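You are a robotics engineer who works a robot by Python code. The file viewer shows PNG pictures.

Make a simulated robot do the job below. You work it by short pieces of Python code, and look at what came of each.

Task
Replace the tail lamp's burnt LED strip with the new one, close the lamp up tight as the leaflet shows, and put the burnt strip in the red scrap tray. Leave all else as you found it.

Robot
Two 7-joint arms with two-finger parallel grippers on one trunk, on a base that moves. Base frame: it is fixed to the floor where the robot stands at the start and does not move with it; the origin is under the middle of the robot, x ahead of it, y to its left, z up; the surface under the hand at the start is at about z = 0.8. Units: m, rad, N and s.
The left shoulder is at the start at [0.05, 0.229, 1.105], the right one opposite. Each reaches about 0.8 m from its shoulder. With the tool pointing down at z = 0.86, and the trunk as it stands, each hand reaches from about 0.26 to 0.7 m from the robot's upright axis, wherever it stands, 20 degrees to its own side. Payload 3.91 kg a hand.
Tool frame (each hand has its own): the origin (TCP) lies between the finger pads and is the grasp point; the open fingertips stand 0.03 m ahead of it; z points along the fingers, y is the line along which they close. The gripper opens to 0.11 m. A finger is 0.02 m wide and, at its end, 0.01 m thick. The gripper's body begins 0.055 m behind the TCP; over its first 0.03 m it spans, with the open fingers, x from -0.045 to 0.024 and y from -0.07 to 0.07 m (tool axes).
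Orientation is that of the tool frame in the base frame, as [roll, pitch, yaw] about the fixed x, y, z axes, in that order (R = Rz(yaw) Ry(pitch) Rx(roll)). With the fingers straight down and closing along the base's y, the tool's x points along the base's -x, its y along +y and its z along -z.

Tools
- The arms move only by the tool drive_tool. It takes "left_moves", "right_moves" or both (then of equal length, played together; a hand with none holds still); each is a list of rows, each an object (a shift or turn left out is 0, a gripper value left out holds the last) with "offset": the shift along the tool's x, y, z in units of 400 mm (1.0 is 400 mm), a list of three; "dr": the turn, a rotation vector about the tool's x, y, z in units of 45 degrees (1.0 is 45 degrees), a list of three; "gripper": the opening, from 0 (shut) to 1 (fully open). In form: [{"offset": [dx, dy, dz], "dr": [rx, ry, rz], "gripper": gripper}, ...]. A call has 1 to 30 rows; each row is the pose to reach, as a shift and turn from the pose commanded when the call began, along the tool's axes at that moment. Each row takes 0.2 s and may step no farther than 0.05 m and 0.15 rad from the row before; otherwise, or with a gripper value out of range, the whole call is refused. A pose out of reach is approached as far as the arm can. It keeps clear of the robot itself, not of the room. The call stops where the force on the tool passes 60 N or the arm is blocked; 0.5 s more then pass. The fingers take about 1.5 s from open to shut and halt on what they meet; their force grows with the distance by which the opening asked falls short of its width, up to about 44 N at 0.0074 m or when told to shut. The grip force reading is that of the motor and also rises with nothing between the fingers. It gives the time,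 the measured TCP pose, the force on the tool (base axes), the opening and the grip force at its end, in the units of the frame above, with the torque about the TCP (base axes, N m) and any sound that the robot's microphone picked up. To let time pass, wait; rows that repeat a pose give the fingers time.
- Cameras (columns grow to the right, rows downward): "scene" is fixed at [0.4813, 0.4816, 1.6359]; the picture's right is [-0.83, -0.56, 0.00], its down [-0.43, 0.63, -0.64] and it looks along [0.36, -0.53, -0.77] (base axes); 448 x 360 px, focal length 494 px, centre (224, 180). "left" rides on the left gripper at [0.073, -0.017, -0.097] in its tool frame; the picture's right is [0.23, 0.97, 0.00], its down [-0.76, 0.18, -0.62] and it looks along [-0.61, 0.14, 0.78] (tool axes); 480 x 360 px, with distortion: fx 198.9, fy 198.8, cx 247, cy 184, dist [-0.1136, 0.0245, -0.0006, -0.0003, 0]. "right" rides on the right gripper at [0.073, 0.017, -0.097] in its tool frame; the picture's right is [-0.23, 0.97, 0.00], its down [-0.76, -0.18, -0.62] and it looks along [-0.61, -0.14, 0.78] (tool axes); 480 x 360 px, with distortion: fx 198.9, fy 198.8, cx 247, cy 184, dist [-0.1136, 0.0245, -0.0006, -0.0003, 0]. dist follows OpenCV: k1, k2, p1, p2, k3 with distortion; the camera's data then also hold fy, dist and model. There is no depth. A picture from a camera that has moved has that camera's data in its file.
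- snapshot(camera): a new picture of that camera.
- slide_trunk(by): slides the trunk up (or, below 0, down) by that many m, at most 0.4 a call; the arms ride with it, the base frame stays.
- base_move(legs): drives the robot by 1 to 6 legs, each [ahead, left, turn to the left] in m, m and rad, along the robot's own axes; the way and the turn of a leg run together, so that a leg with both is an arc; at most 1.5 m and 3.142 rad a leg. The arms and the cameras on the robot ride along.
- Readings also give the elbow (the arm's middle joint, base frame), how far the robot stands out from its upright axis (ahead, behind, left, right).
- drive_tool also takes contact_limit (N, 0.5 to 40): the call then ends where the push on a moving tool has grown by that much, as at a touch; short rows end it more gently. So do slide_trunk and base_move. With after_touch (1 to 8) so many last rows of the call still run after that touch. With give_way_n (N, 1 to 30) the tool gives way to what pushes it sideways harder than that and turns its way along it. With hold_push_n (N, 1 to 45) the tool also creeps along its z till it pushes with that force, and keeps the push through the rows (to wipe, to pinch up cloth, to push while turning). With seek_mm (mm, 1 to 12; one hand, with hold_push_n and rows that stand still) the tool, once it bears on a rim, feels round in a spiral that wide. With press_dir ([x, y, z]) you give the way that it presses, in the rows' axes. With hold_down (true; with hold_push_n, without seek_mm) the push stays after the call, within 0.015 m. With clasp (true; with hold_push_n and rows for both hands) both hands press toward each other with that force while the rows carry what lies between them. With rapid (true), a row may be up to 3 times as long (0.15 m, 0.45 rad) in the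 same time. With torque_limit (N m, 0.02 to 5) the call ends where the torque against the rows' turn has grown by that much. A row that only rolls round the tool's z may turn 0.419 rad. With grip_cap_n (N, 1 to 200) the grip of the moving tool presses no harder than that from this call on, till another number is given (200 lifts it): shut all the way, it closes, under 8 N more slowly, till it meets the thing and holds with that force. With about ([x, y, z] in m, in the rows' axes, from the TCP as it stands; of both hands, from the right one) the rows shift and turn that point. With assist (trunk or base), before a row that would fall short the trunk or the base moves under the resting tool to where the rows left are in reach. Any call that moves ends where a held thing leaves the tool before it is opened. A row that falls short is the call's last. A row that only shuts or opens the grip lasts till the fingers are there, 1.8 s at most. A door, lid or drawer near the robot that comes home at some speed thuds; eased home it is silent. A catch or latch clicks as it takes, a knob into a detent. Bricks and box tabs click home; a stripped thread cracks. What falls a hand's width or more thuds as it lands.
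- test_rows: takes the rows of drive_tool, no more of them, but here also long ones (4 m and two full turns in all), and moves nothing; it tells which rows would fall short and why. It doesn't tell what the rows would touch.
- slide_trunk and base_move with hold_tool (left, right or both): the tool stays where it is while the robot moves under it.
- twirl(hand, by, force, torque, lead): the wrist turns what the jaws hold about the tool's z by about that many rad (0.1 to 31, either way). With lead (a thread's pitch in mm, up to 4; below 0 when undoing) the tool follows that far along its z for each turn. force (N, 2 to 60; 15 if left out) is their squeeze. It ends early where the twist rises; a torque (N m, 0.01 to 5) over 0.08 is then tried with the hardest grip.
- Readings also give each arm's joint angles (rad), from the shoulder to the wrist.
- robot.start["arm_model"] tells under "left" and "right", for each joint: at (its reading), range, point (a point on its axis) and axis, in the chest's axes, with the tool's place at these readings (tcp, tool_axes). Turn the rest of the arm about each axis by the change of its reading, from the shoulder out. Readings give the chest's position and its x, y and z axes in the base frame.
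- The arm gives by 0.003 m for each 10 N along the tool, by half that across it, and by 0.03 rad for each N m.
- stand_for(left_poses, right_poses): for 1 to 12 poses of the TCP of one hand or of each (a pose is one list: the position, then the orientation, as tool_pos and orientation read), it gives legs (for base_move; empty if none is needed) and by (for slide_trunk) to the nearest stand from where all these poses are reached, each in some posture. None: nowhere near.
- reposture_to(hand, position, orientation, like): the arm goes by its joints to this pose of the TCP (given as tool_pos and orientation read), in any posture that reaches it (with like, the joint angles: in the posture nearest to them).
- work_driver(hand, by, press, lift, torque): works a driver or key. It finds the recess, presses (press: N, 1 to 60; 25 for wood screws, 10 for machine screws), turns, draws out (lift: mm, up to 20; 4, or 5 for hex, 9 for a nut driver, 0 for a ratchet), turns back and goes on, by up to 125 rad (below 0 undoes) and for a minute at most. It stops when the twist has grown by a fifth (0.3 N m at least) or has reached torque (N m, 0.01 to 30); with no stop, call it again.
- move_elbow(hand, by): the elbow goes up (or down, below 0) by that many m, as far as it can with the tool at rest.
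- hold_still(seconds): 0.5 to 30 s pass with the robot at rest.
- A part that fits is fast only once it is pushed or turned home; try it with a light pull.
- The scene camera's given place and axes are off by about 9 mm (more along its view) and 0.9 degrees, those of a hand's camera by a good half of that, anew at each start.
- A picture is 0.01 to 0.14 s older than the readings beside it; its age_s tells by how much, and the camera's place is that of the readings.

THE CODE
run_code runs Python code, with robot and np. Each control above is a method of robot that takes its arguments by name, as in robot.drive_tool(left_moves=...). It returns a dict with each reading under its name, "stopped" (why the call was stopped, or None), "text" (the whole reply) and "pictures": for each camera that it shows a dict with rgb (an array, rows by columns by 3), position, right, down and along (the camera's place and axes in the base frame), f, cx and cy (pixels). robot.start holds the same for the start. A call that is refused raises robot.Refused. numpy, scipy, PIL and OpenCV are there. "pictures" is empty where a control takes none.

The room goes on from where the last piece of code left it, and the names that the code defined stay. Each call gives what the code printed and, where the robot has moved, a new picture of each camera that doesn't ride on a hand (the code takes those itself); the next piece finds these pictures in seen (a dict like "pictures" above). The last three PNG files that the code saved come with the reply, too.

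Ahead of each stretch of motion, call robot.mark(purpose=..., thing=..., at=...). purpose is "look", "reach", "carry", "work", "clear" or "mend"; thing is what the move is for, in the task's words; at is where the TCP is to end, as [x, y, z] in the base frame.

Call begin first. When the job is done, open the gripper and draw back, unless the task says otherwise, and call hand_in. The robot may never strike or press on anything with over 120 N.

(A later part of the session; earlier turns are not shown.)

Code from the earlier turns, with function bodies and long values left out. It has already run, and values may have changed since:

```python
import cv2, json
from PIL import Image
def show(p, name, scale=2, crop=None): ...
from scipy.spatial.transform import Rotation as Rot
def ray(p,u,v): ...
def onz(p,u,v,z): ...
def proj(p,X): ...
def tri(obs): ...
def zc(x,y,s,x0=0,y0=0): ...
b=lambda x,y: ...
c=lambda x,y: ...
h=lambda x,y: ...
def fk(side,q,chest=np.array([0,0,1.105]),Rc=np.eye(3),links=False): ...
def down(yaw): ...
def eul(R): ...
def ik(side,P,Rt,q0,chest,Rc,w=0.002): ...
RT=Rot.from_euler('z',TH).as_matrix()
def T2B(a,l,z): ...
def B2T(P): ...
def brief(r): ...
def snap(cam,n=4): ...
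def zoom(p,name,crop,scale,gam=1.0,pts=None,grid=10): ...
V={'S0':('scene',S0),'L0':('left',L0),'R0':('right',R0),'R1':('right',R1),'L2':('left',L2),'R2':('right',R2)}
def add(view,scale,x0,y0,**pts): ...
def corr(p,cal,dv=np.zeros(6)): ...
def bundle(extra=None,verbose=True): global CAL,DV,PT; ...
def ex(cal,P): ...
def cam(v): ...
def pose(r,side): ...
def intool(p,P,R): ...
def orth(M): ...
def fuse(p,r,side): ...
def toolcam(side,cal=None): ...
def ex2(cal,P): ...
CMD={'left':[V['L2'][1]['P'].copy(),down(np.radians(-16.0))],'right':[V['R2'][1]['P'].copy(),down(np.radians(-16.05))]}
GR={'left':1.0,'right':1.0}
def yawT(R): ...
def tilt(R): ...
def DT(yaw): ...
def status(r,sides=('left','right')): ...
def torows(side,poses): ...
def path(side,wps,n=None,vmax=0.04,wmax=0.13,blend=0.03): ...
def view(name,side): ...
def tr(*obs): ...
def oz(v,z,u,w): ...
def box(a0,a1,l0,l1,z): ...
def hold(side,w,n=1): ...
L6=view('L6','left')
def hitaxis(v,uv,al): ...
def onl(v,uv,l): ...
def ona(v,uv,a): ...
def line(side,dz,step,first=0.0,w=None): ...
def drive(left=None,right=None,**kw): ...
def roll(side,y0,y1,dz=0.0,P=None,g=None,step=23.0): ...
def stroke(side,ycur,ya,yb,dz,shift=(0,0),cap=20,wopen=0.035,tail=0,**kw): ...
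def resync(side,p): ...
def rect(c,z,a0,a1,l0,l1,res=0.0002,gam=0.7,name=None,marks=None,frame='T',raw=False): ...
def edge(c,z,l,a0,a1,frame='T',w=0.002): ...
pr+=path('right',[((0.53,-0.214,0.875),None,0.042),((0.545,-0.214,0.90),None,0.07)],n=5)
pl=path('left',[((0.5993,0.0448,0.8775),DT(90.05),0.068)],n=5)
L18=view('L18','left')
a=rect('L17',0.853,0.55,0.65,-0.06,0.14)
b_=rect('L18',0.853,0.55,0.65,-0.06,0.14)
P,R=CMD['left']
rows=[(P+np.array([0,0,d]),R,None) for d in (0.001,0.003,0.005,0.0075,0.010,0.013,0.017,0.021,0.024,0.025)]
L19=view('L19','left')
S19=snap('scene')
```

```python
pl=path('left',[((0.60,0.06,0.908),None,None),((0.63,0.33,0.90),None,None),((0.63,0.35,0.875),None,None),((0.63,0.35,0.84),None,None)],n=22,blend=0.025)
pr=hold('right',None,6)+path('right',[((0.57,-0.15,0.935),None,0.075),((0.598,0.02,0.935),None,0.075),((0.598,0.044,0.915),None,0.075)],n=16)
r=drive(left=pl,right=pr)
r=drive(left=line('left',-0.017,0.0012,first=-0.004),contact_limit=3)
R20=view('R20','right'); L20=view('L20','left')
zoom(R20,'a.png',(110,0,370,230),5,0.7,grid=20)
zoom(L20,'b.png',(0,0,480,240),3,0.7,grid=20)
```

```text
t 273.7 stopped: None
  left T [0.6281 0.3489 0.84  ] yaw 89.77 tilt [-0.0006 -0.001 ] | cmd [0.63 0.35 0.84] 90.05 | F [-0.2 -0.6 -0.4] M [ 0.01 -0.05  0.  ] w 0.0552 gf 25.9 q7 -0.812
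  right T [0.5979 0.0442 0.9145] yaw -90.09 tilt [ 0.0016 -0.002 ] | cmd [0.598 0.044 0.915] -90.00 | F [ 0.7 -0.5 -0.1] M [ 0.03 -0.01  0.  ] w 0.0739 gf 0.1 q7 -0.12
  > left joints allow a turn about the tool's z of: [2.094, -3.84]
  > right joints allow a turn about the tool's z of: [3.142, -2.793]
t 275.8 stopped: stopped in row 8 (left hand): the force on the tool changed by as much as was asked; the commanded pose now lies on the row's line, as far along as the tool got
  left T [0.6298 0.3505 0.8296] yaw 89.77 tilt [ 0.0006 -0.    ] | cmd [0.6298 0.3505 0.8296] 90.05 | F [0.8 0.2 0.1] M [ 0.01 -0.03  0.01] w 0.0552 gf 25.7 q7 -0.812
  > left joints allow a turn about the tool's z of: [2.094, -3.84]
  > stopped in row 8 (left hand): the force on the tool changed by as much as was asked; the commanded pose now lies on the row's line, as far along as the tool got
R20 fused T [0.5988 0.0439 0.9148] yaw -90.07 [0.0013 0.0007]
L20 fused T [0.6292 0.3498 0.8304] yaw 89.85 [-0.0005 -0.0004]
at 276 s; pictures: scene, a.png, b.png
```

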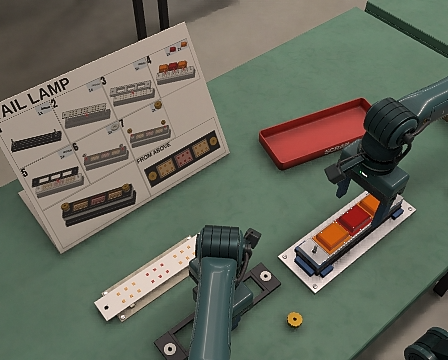

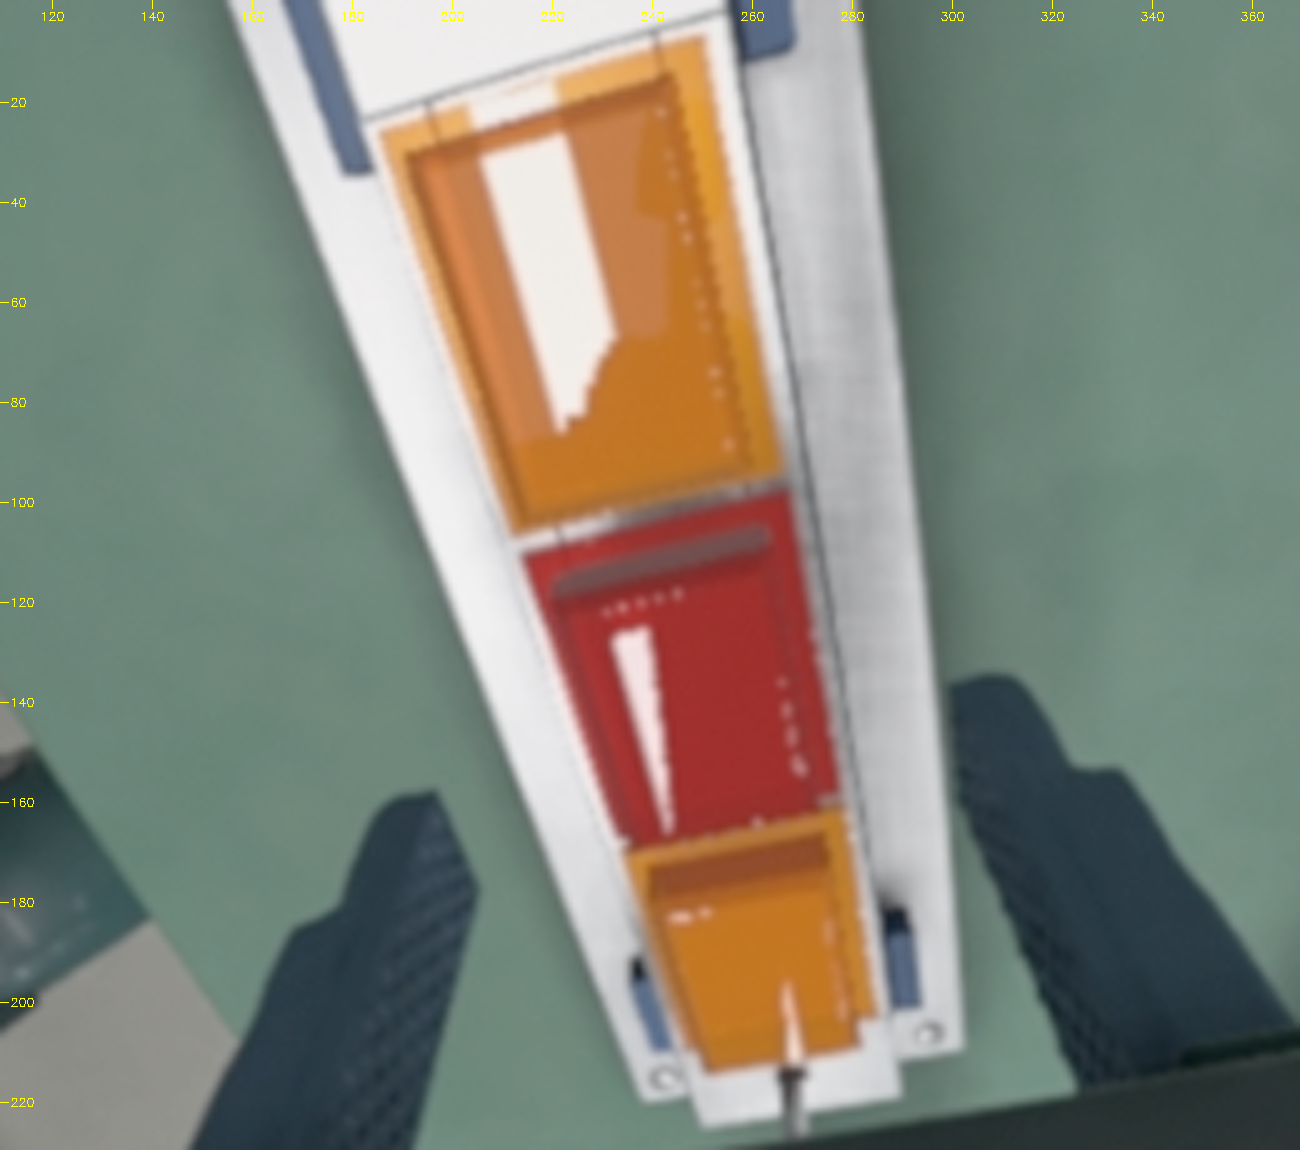

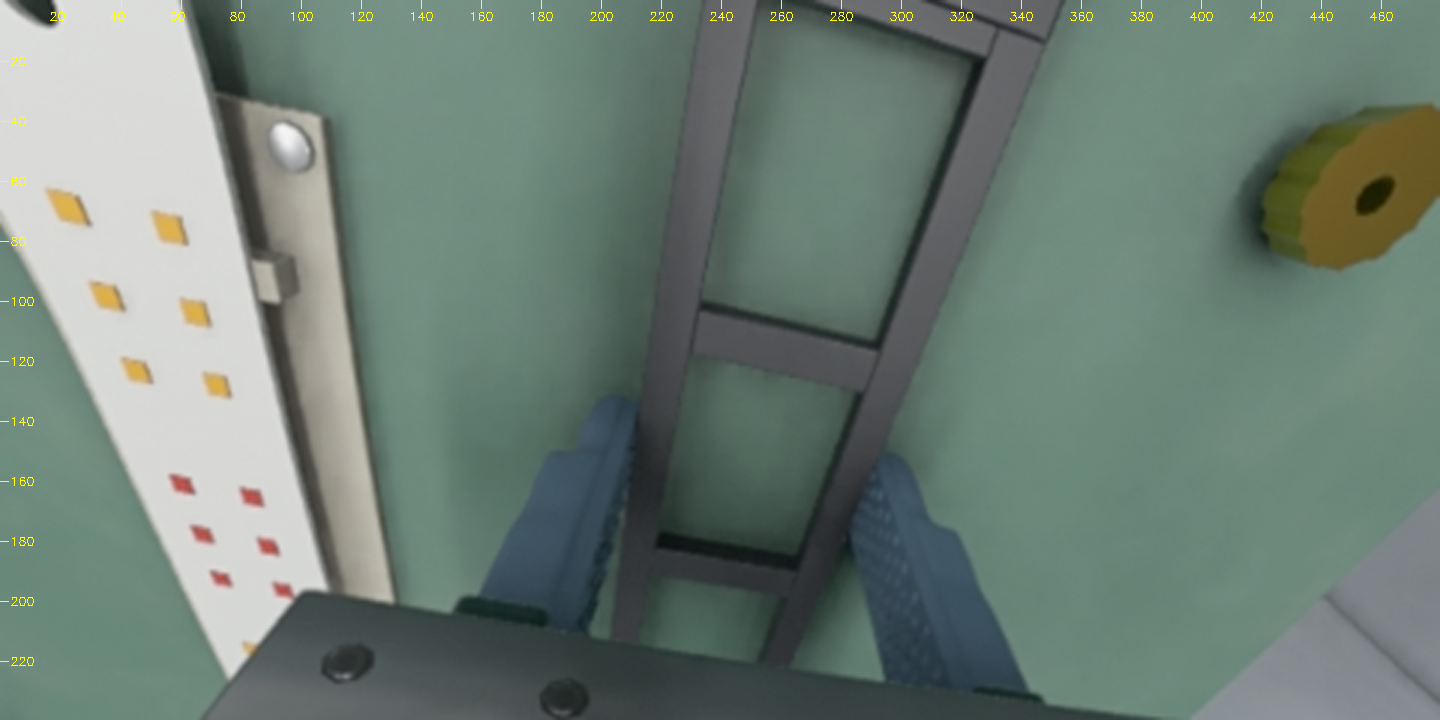

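```python
BEZ_PARK=[CMD['left'][0].copy(),CMD['left'][1].copy()]
S20=snap('scene'); V['S20']=('scene',S20)
a=rect('R20',0.845,0.55,0.65,-0.09,0.17)
b_=rect('L20',0.8105,0.71,0.80,0.26,0.52)
Image.fromarray(np.vstack([a,b_])).save('a.png')
zoom(S20,'b.png',(280,160,420,290),8,0.7)
zoom(S20,'c.png',(150,240,320,360),7,0.7)
```

```text
at 276 s; pictures: a.png, b.png, c.png
```

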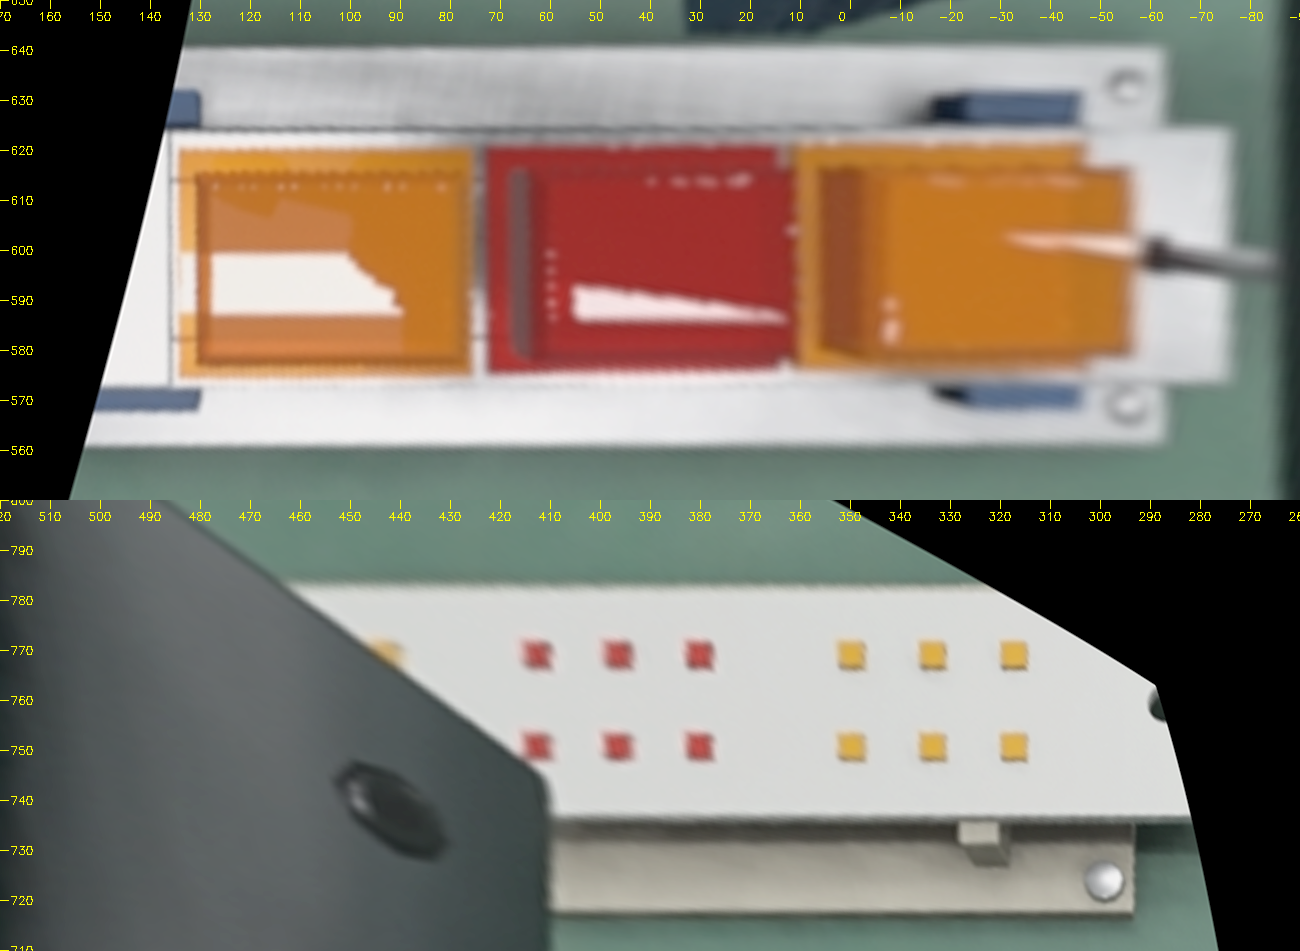

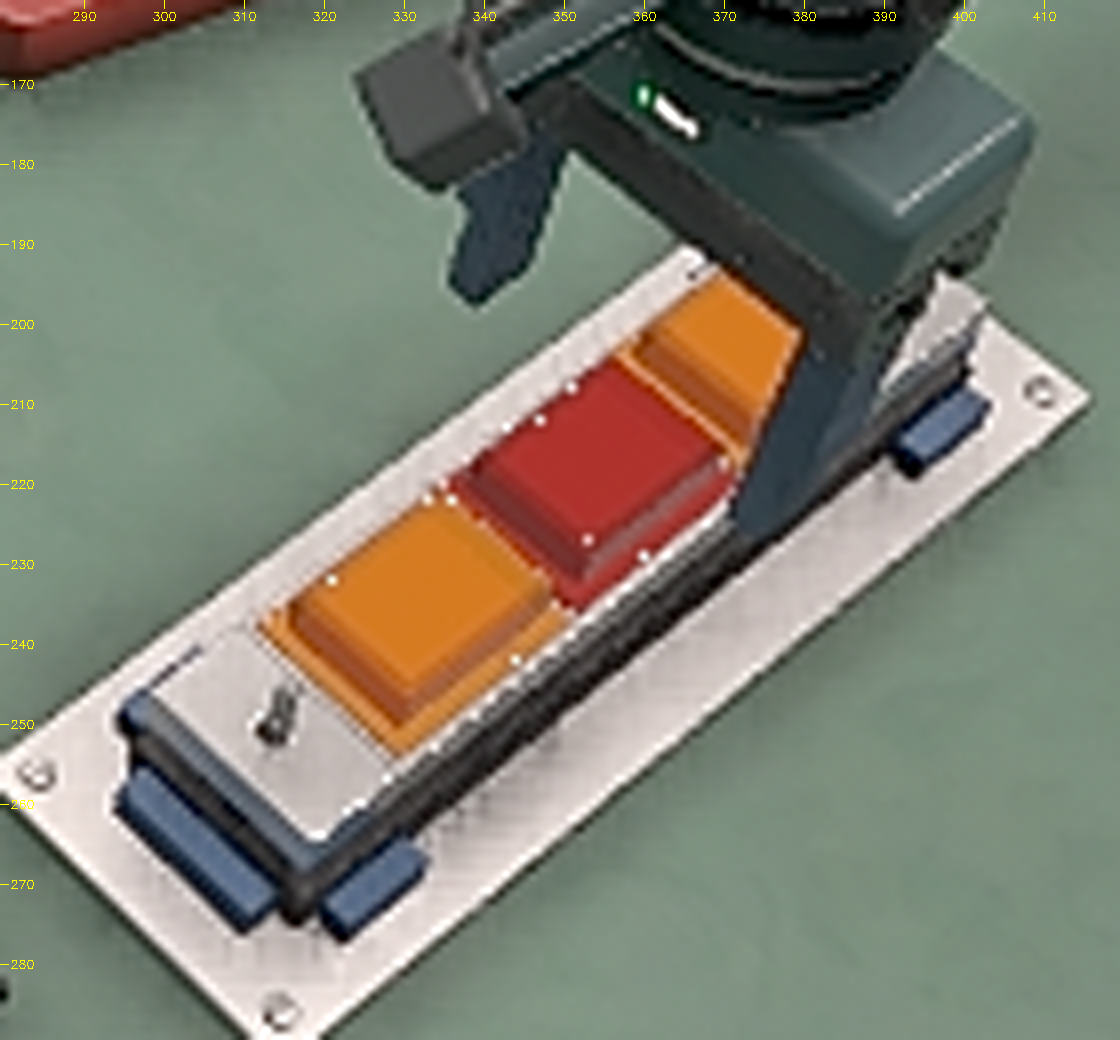

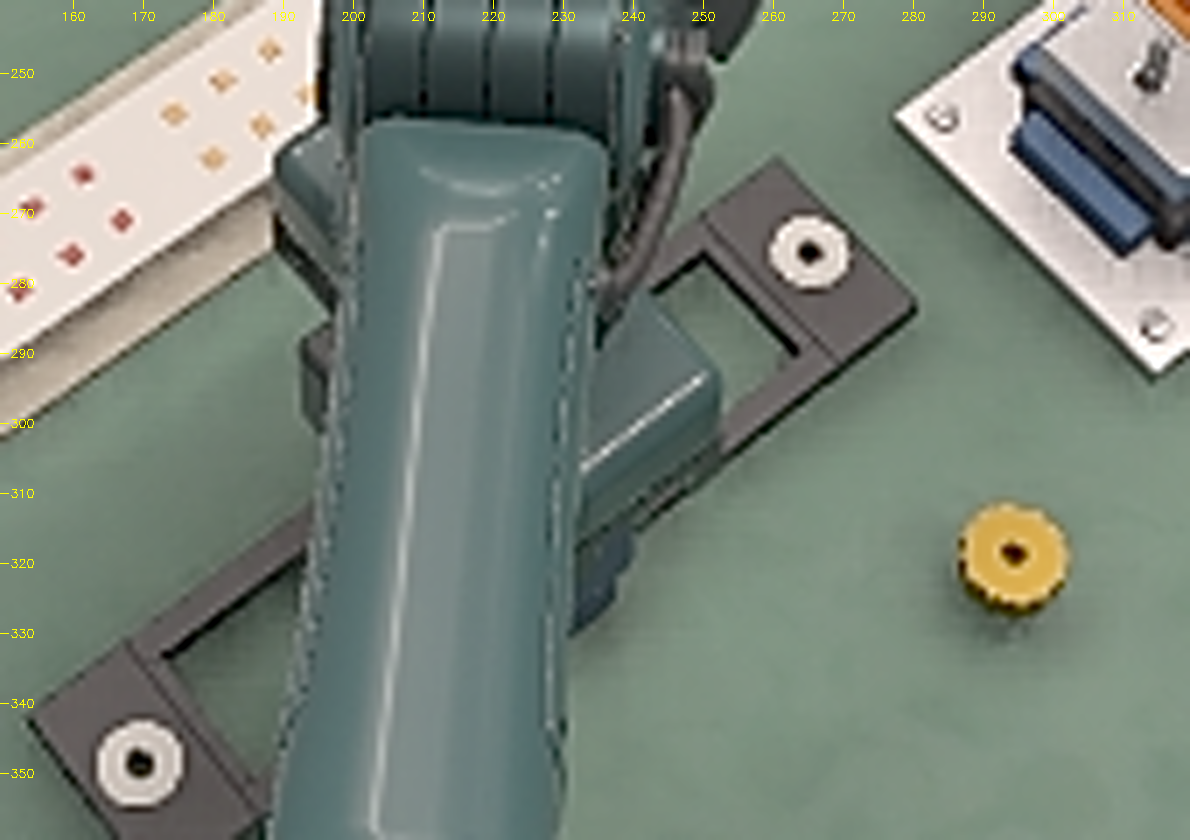

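```python
robot.mark(purpose='clear',thing='bezel',at=list(T2B(0.76,0.396,0.875)))
pl=hold('left',0.068,1); GR['left']=0.068/0.11
pl+=path('left',[((0.63,0.35,0.87),None,0.068),((0.70,0.375,0.89),None,0.066),((0.7605,0.3965,0.885),DT(90.1),0.064),((0.7605,0.3965,0.868),DT(90.1),0.064)],n=12,blend=0.02)
r=drive(left=pl)
robot.mark(purpose='reach',thing='reflector with lenses',at=list(T2B(0.5987,0.044,0.864)))
r=drive(right=path('right',[((0.5983,0.044,0.8645),DT(-89.85),0.064)],n=6))
R21=view('R21','right'); L21=view('L21','left')
a=rect('R21',0.845,0.55,0.65,-0.09,0.17)
b_=rect('L21',0.8105,0.71,0.80,0.26,0.52)
Image.fromarray(np.vstack([a,b_])).save('a.png')
zoom(L21,'b.png',(0,0,480,240),3,0.7,grid=20)
```

```text
t 279.0 stopped: None
  left T [0.7579 0.3969 0.868 ] yaw 89.89 tilt [-0.0006  0.002 ] | cmd [0.7605 0.3965 0.868 ] 90.10 | F [-0.5  0.1 -0.3] M [ 0.   -0.04 -0.02] w 0.0642 gf 0.0 q7 -1.215
  > left joints allow a turn about the tool's z of: [1.745, -4.189]
t 281.1 stopped: None
  right T [0.5994 0.0443 0.8649] yaw -90.09 tilt [-0.0006 -0.002 ] | cmd [0.5983 0.044  0.8645] -89.85 | F [ 0.7 -0.2  0.5] M [ 0.03 -0.01 -0.01] w 0.064 gf 0.0 q7 -0.131
  > right joints allow a turn about the tool's z of: [3.142, -2.793]
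R21 fused T [0.5991 0.0441 0.865 ] yaw -90.10 [-0.     -0.0026]
L21 fused T [0.7589 0.3965 0.8694] yaw 89.90 [-0.      0.0022]
at 281 s; pictures: scene, a.png, b.png
```

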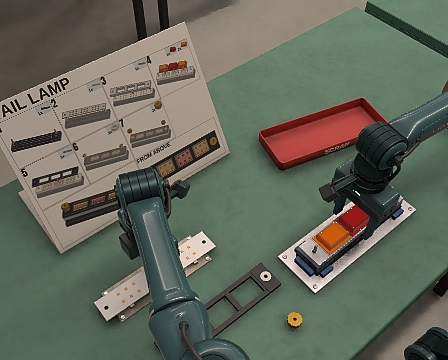

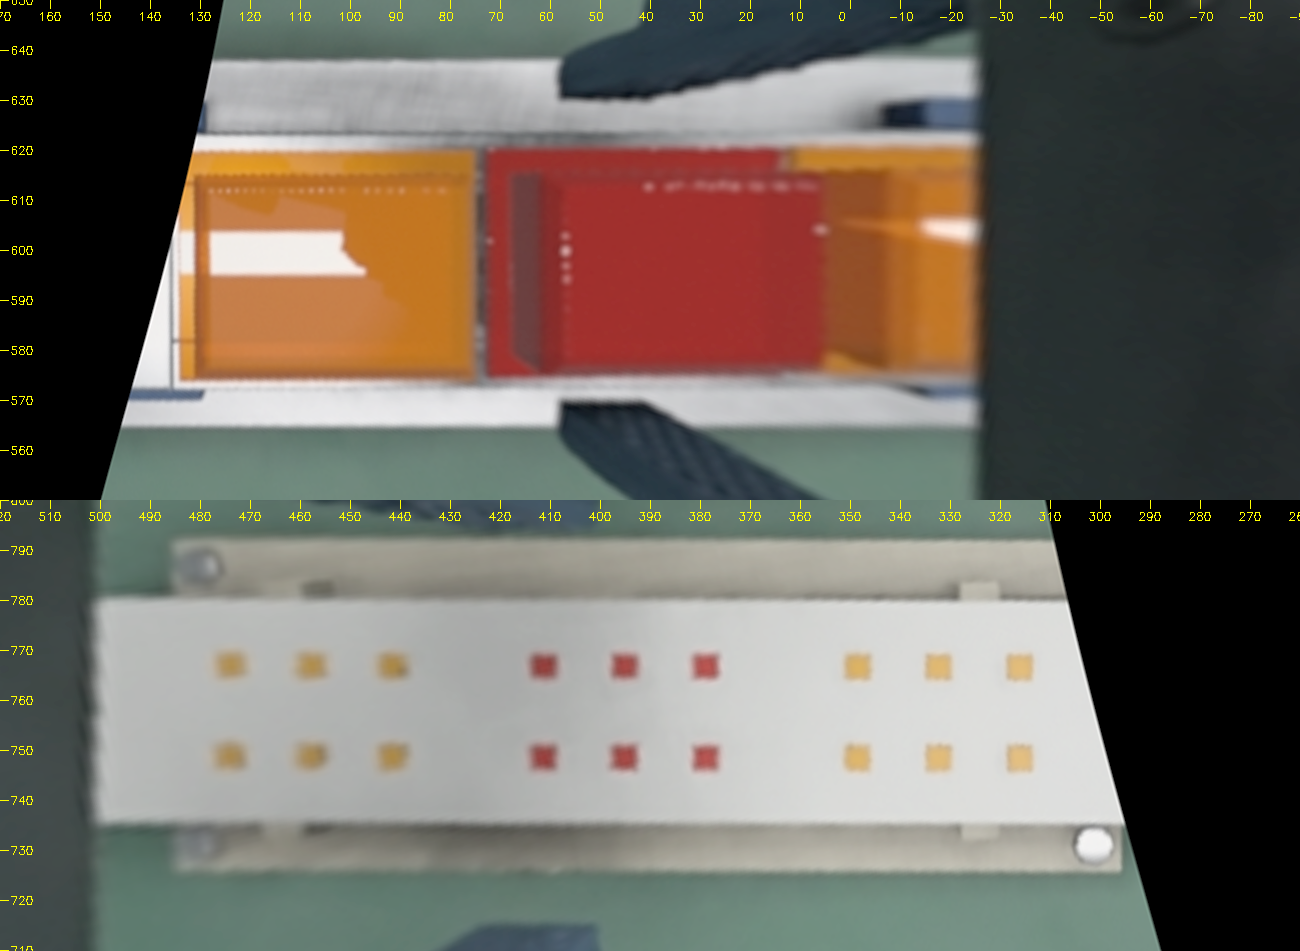

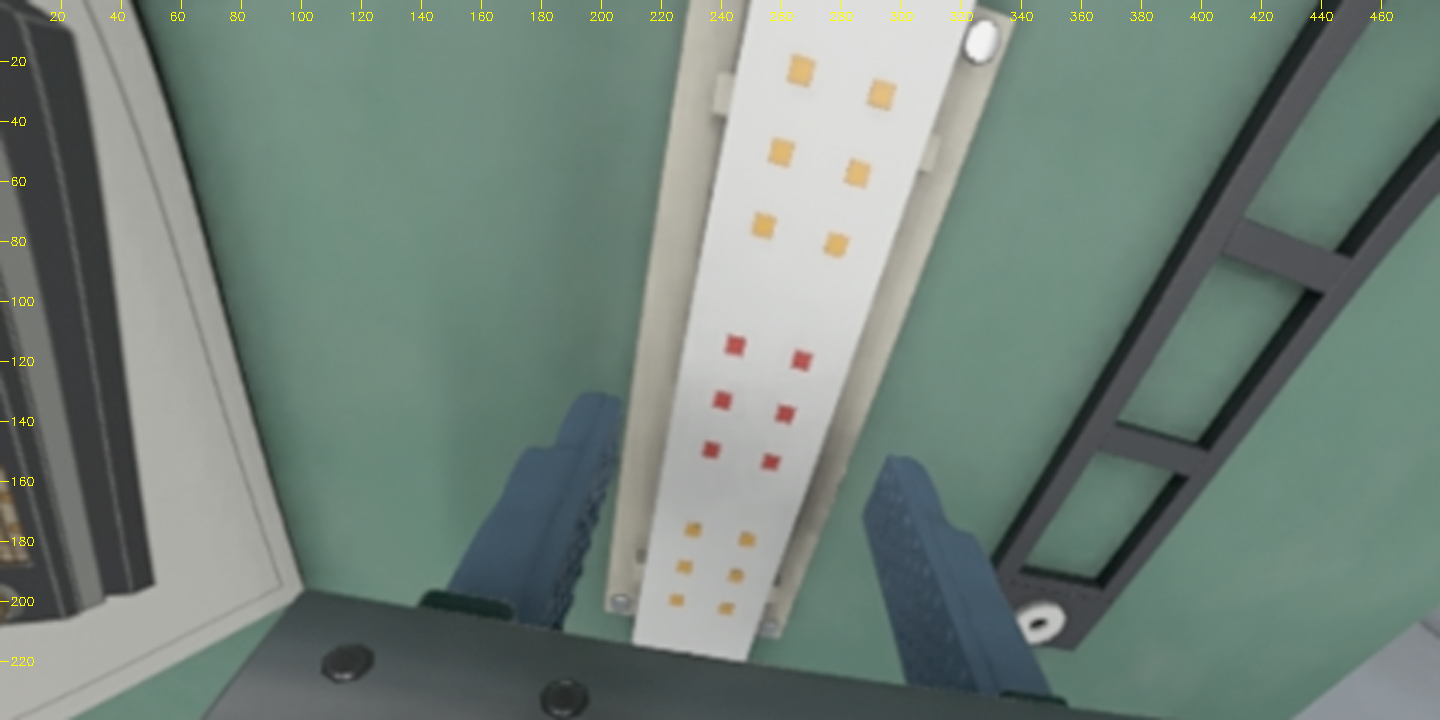

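```python
P=CMD['right'][0]+T2B(-0.001,0,0)
r=drive(right=[(P,CMD['right'][1],0.0)],grip_cap_n=25)
R22=view('R22','right')
REF_SEAT=dict(cmd=[CMD['right'][0].copy(),CMD['right'][1].copy()],meas=(R22['P'].copy(),R22['R'].copy()))
robot.mark(purpose='carry',thing='reflector with lenses',at=list(T2B(0.705,0.044,0.836)))
if np.linalg.norm(r['right_ft_force'])<5:
    P,R=CMD['right']
    rows=[(P+np.array([0,0,d]),R,None) for d in (0.001,0.003,0.006,0.010,0.0145,0.019,0.0235,0.028,0.0325,0.037,0.0415,0.044,0.045)]
    r=drive(right=rows,contact_limit=6)
R23=view('R23','right'); S23=snap('scene')
zoom(R23,'a.png',(110,0,370,230),5,0.7,grid=20)
zoom(S23,'b.png',(280,160,420,290),8,0.6)
```

```text
t 281.8 stopped: None
  right T [0.5984 0.0428 0.865 ] yaw -90.20 tilt [ 0.0006 -0.001 ] | cmd [0.5973 0.044  0.8645] -89.85 | F [-0.1 -0.1 -0.3] M [-0.08  0.01  0.03] w 0.0516 gf 12.3 q7 -0.124
  > right joints allow a turn about the tool's z of: [3.142, -2.793]
R22 fused T [0.5984 0.0438 0.8646] yaw -90.16 [ 0.0003 -0.0017]
t 284.7 stopped: None
  right T [0.5971 0.0435 0.9105] yaw -90.20 tilt [ 0.0006 -0.001 ] | cmd [0.5973 0.044  0.9095] -89.85 | F [ 0.1  0.8 -1.5] M [ 0.   -0.05 -0.03] w 0.0515 gf 25.8 q7 -0.119
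  > right joints allow a turn about the tool's z of: [3.142, -2.793]
R23 fused T [0.5978 0.0443 0.9105] yaw -90.18 [-0.0004 -0.0014]
at 285 s; pictures: scene, a.png, b.png
```

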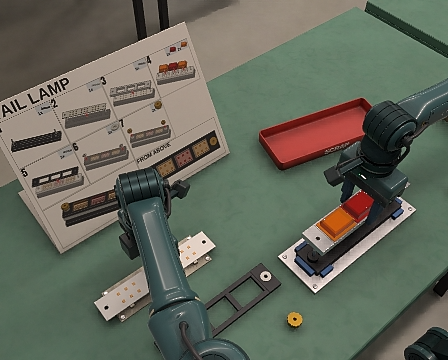

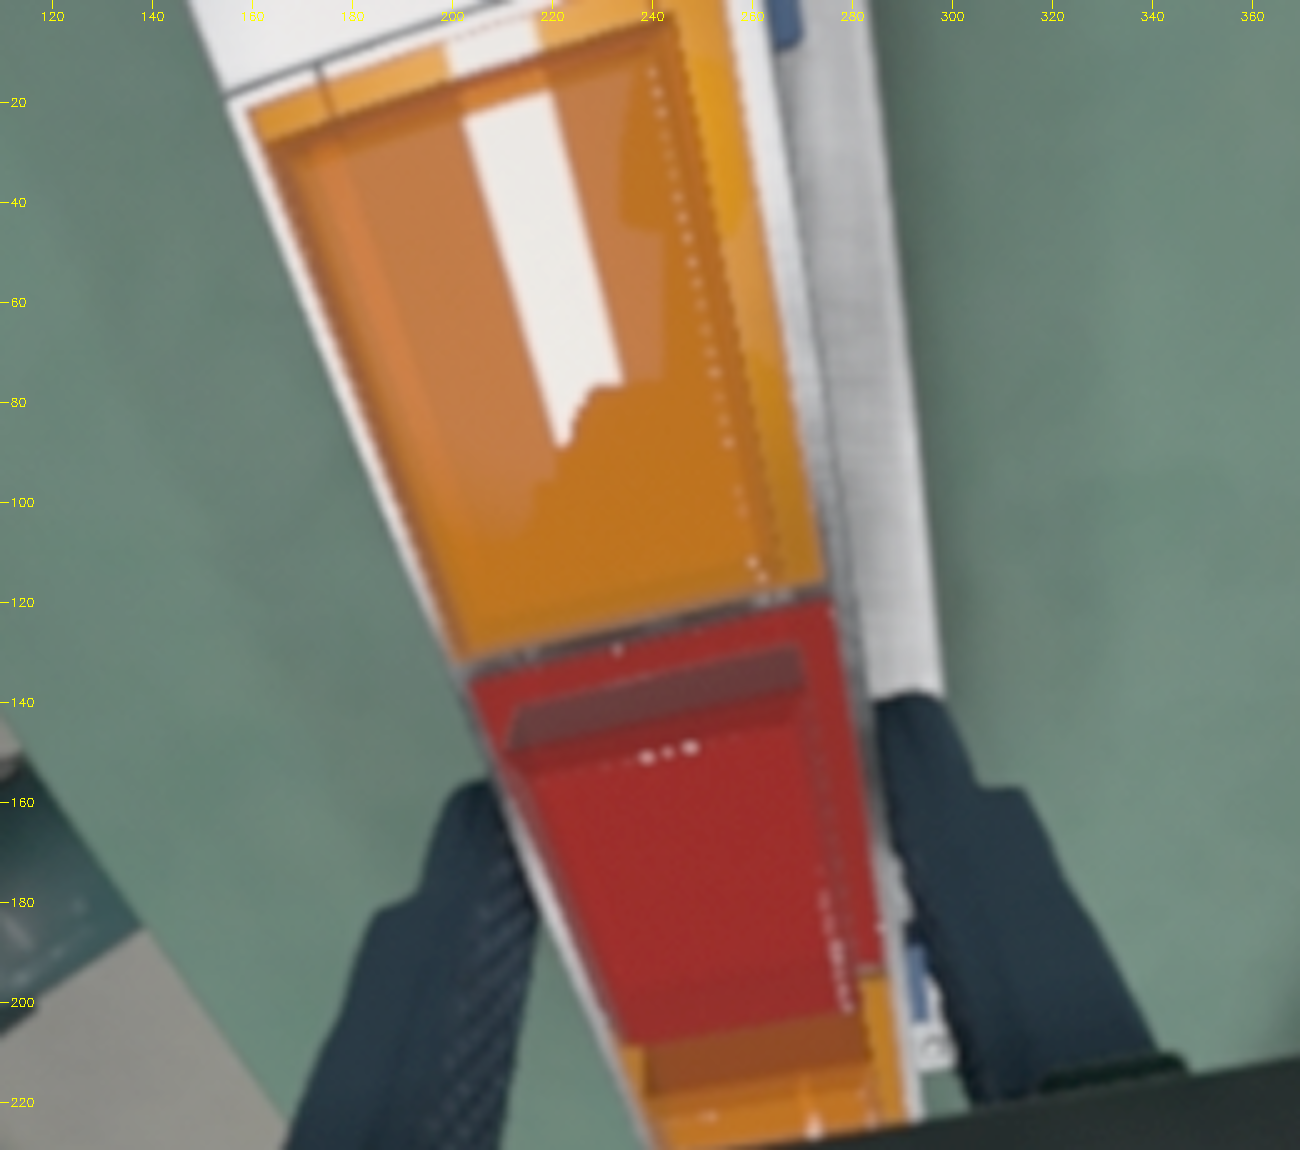

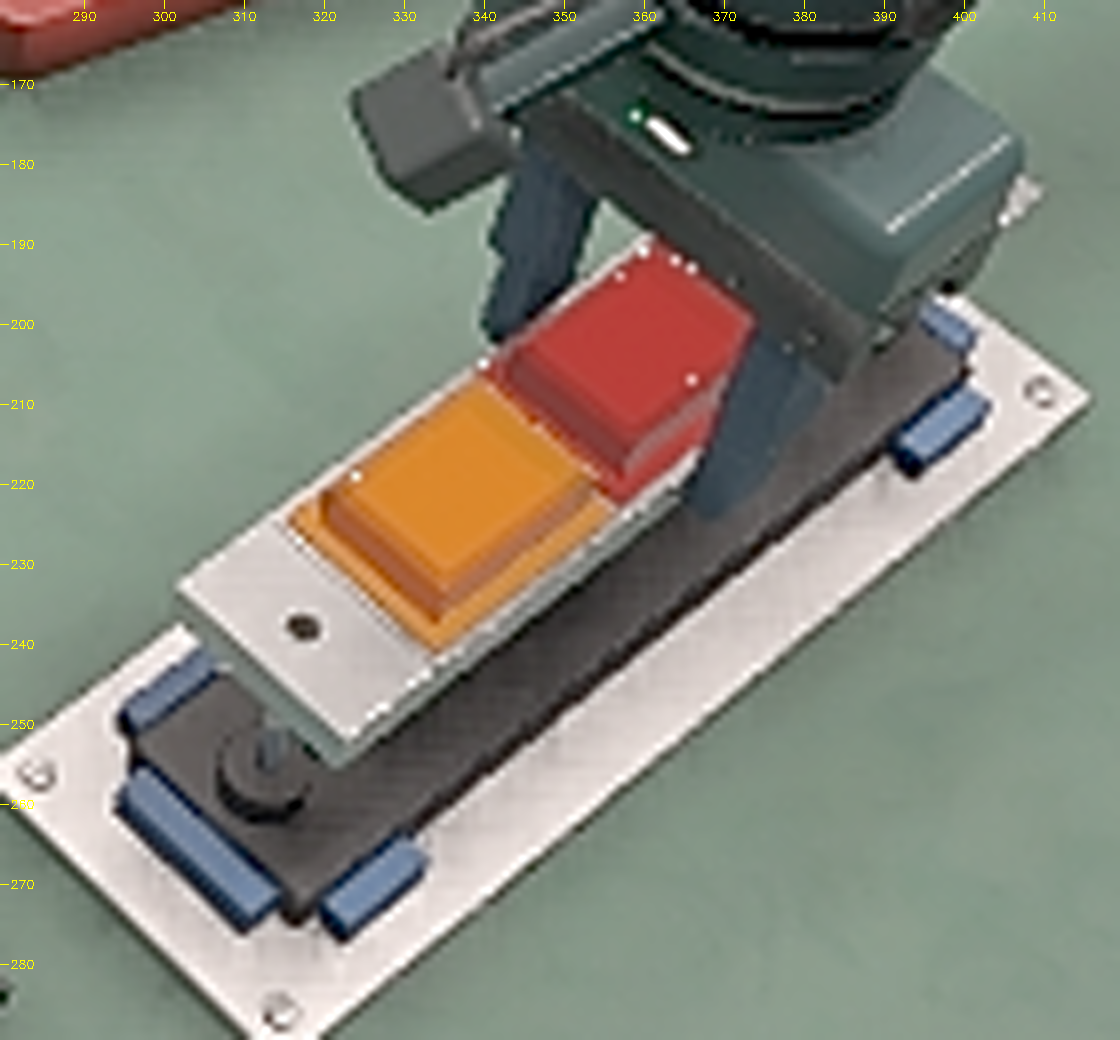

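```python
V['S23']=('scene',S23)
zoom(S23,'a.png',(288,222,342,280),20,0.5,grid=10)
st=(0.5982,0.1517)
print('boss top centre',hitaxis('S23',zc(263,768,8,280,160),st))
for n,q in dict(cornerTop=(300,905),cornerBot=(298,925)).items(): print(n,hitaxis('S23',zc(*q,8,280,160),(0.571,0.165)))
for n,q in dict(refTop=(352,738),refBot=(342,768)).items(): print(n,hitaxis('S23',zc(*q,8,280,160),(0.572,0.166)))
a=zoom(L6,None,(205,95,295,140),14,0.45); b_=zoom(V['L0'][1],None,(20,125,110,170),14,0.45)
Image.fromarray(np.vstack([a,b_])).save('b.png')
r=robot.hold_still(seconds=1.0); LAST=r; status(r,['right'])
```

```text
boss top centre [0.5989 0.1521 0.8261]
cornerTop [0.5716 0.1653 0.8147]
cornerBot [0.5708 0.1649 0.8059]
refTop [0.5716 0.1658 0.8887]
refBot [0.5717 0.1658 0.8761]
t 285.7 stopped: None
  right T [0.597  0.0435 0.9103] yaw -90.20 tilt [ 0.0006 -0.002 ] | cmd [0.5973 0.044  0.9095] -89.85 | F [-0.4 -0.6 -2.1] M [ 0.01 -0.02  0.01] w 0.0515 gf 26.0 q7 -0.119
  > left_mean force: [-0.07, 0.3, 0.05]
  > right_mean force: [0.07, -0.1, -1.52]
at 286 s; pictures: scene, a.png, b.png
```

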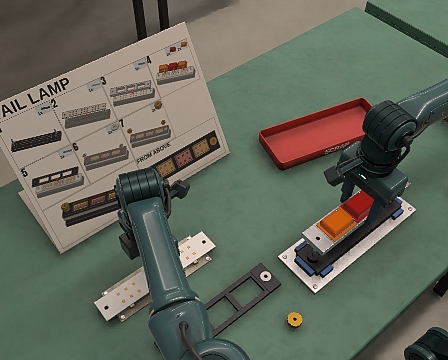

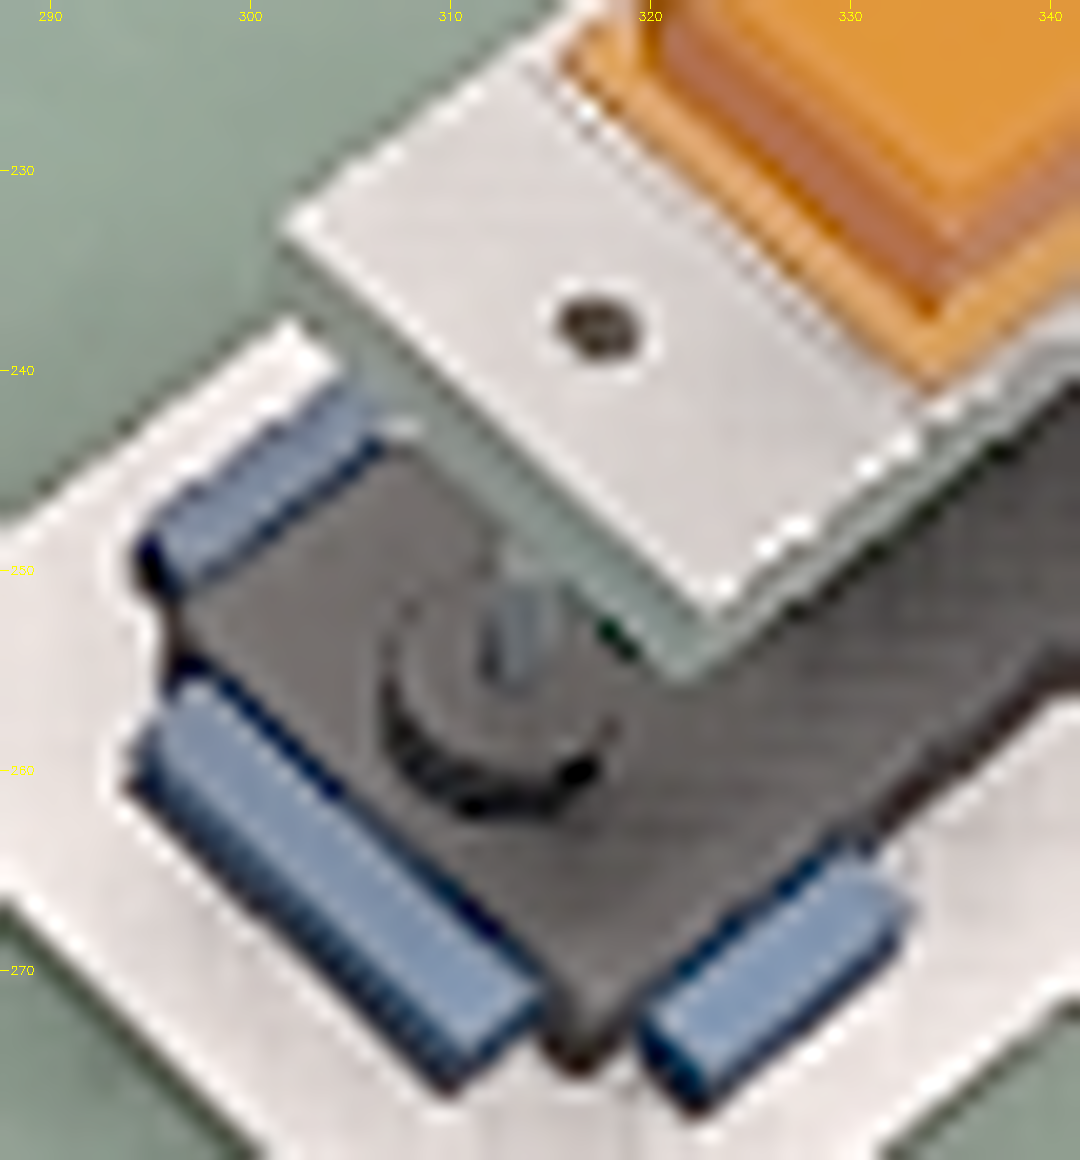

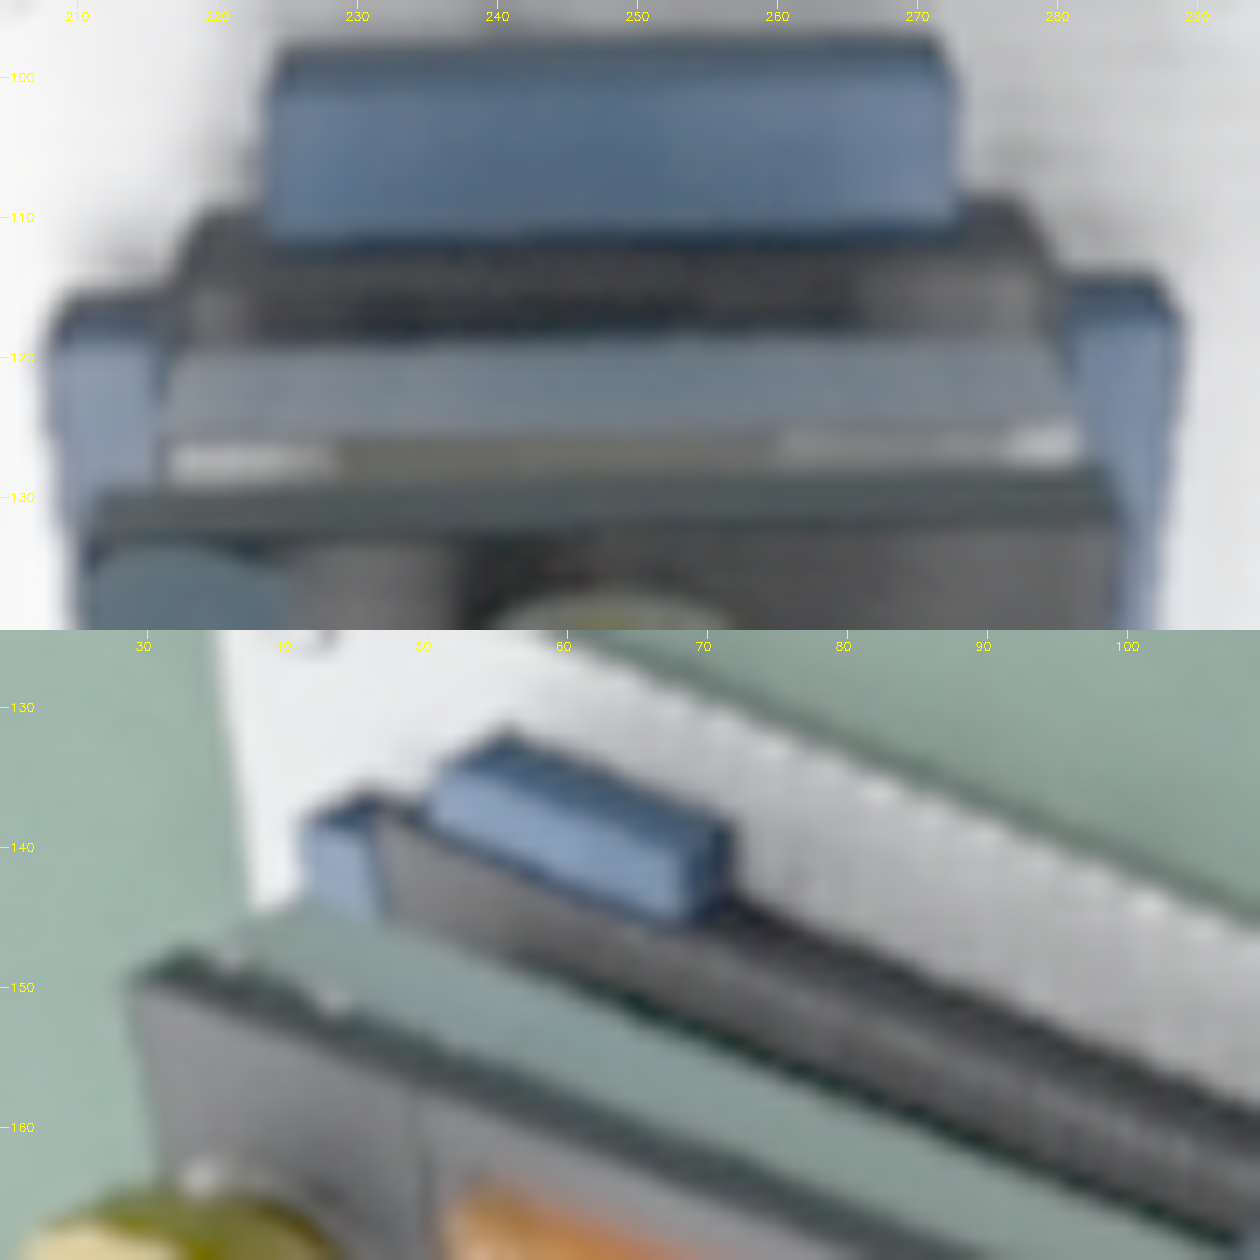

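```python
def tilted(yaw,t):  # camera side goes down by t degrees
    return DT(yaw)@Rot.from_euler('y',-np.radians(t)).as_matrix()
Rl=tilted(270,58); print(RT.T@Rl)
wps=[((0.72,0.38,0.925),DT(135),0.08),((0.65,0.31,0.925),tilted(200,15),0.09),((0.61,0.25,0.895),tilted(250,45),0.10),((0.60,0.225,0.865),Rl,0.10)]
pl=path('left',wps,n=30,blend=0.02)
print(max(Rot.from_matrix(a[1].T@b[1]).magnitude() for a,b in zip(pl[:-1],pl[1:])))
print(min((P+R@np.array([0.10,0,-0.09]))[2] for P,R,g in pl),min((P+R@np.array([0.01,s*0.06,0.03]))[2] for P,R,g in pl for s in (1,-1)))
print(robot.test_rows(left_moves=torows('left',pl))['text'])
```

```text
[[ 0.      1.     -0.    ]
 [ 0.5299 -0.     -0.848 ]
 [-0.848   0.     -0.5299]]
0.1439894589508493
0.8278879241653461 0.8387934287181256
every row is in reach
at 286 s; pictures: scene
```

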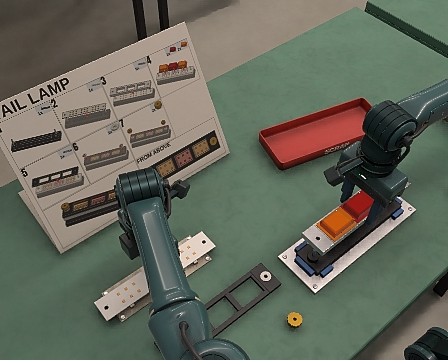

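```python
robot.mark(purpose='look',thing='burnt LED strip under the reflector',at=list(T2B(0.60,0.225,0.865)))
r=drive(left=pl)
L24=view('L24','left')
Image.fromarray(cv2.resize(L24['rgb'][::-1,::-1],None,fx=2.5,fy=2.5,interpolation=cv2.INTER_CUBIC)).save('a.png')
im=zoom(L24,None,(170,110,330,230),8,0.6,grid=0)[::-1,::-1]; Image.fromarray(im).save('b.png')
status(r,['right'])
```

```text
t 292.1 stopped: None
  left T [0.5991 0.224  0.867 ] yaw -90.20 tilt [-0.0056 -0.8489] | cmd [0.6   0.225 0.865] -90.00 | F [ 0.2 -0.5 -0.3] M [-0.02 -0.02  0.02] w 0.1003 gf 0.2 q7 1.796
  > left joints allow a turn about the tool's z of: [4.887, -1.745]
L24 fused T [0.5986 0.2244 0.8671] yaw -90.24 [-0.0052 -0.8489]
t 292.1 stopped: None
  right T [0.5971 0.0436 0.9103] yaw -90.20 tilt [ 0.0006 -0.002 ] | cmd [0.5973 0.044  0.9095] -89.85 | F [ 1.2  0.5 -1.4] M [-0.02  0.   -0.03] w 0.0515 gf 25.7 q7 -0.119
  > left joints allow a turn about the tool's z of: [4.887, -1.745]
at 292 s; pictures: scene, a.png, b.png
```

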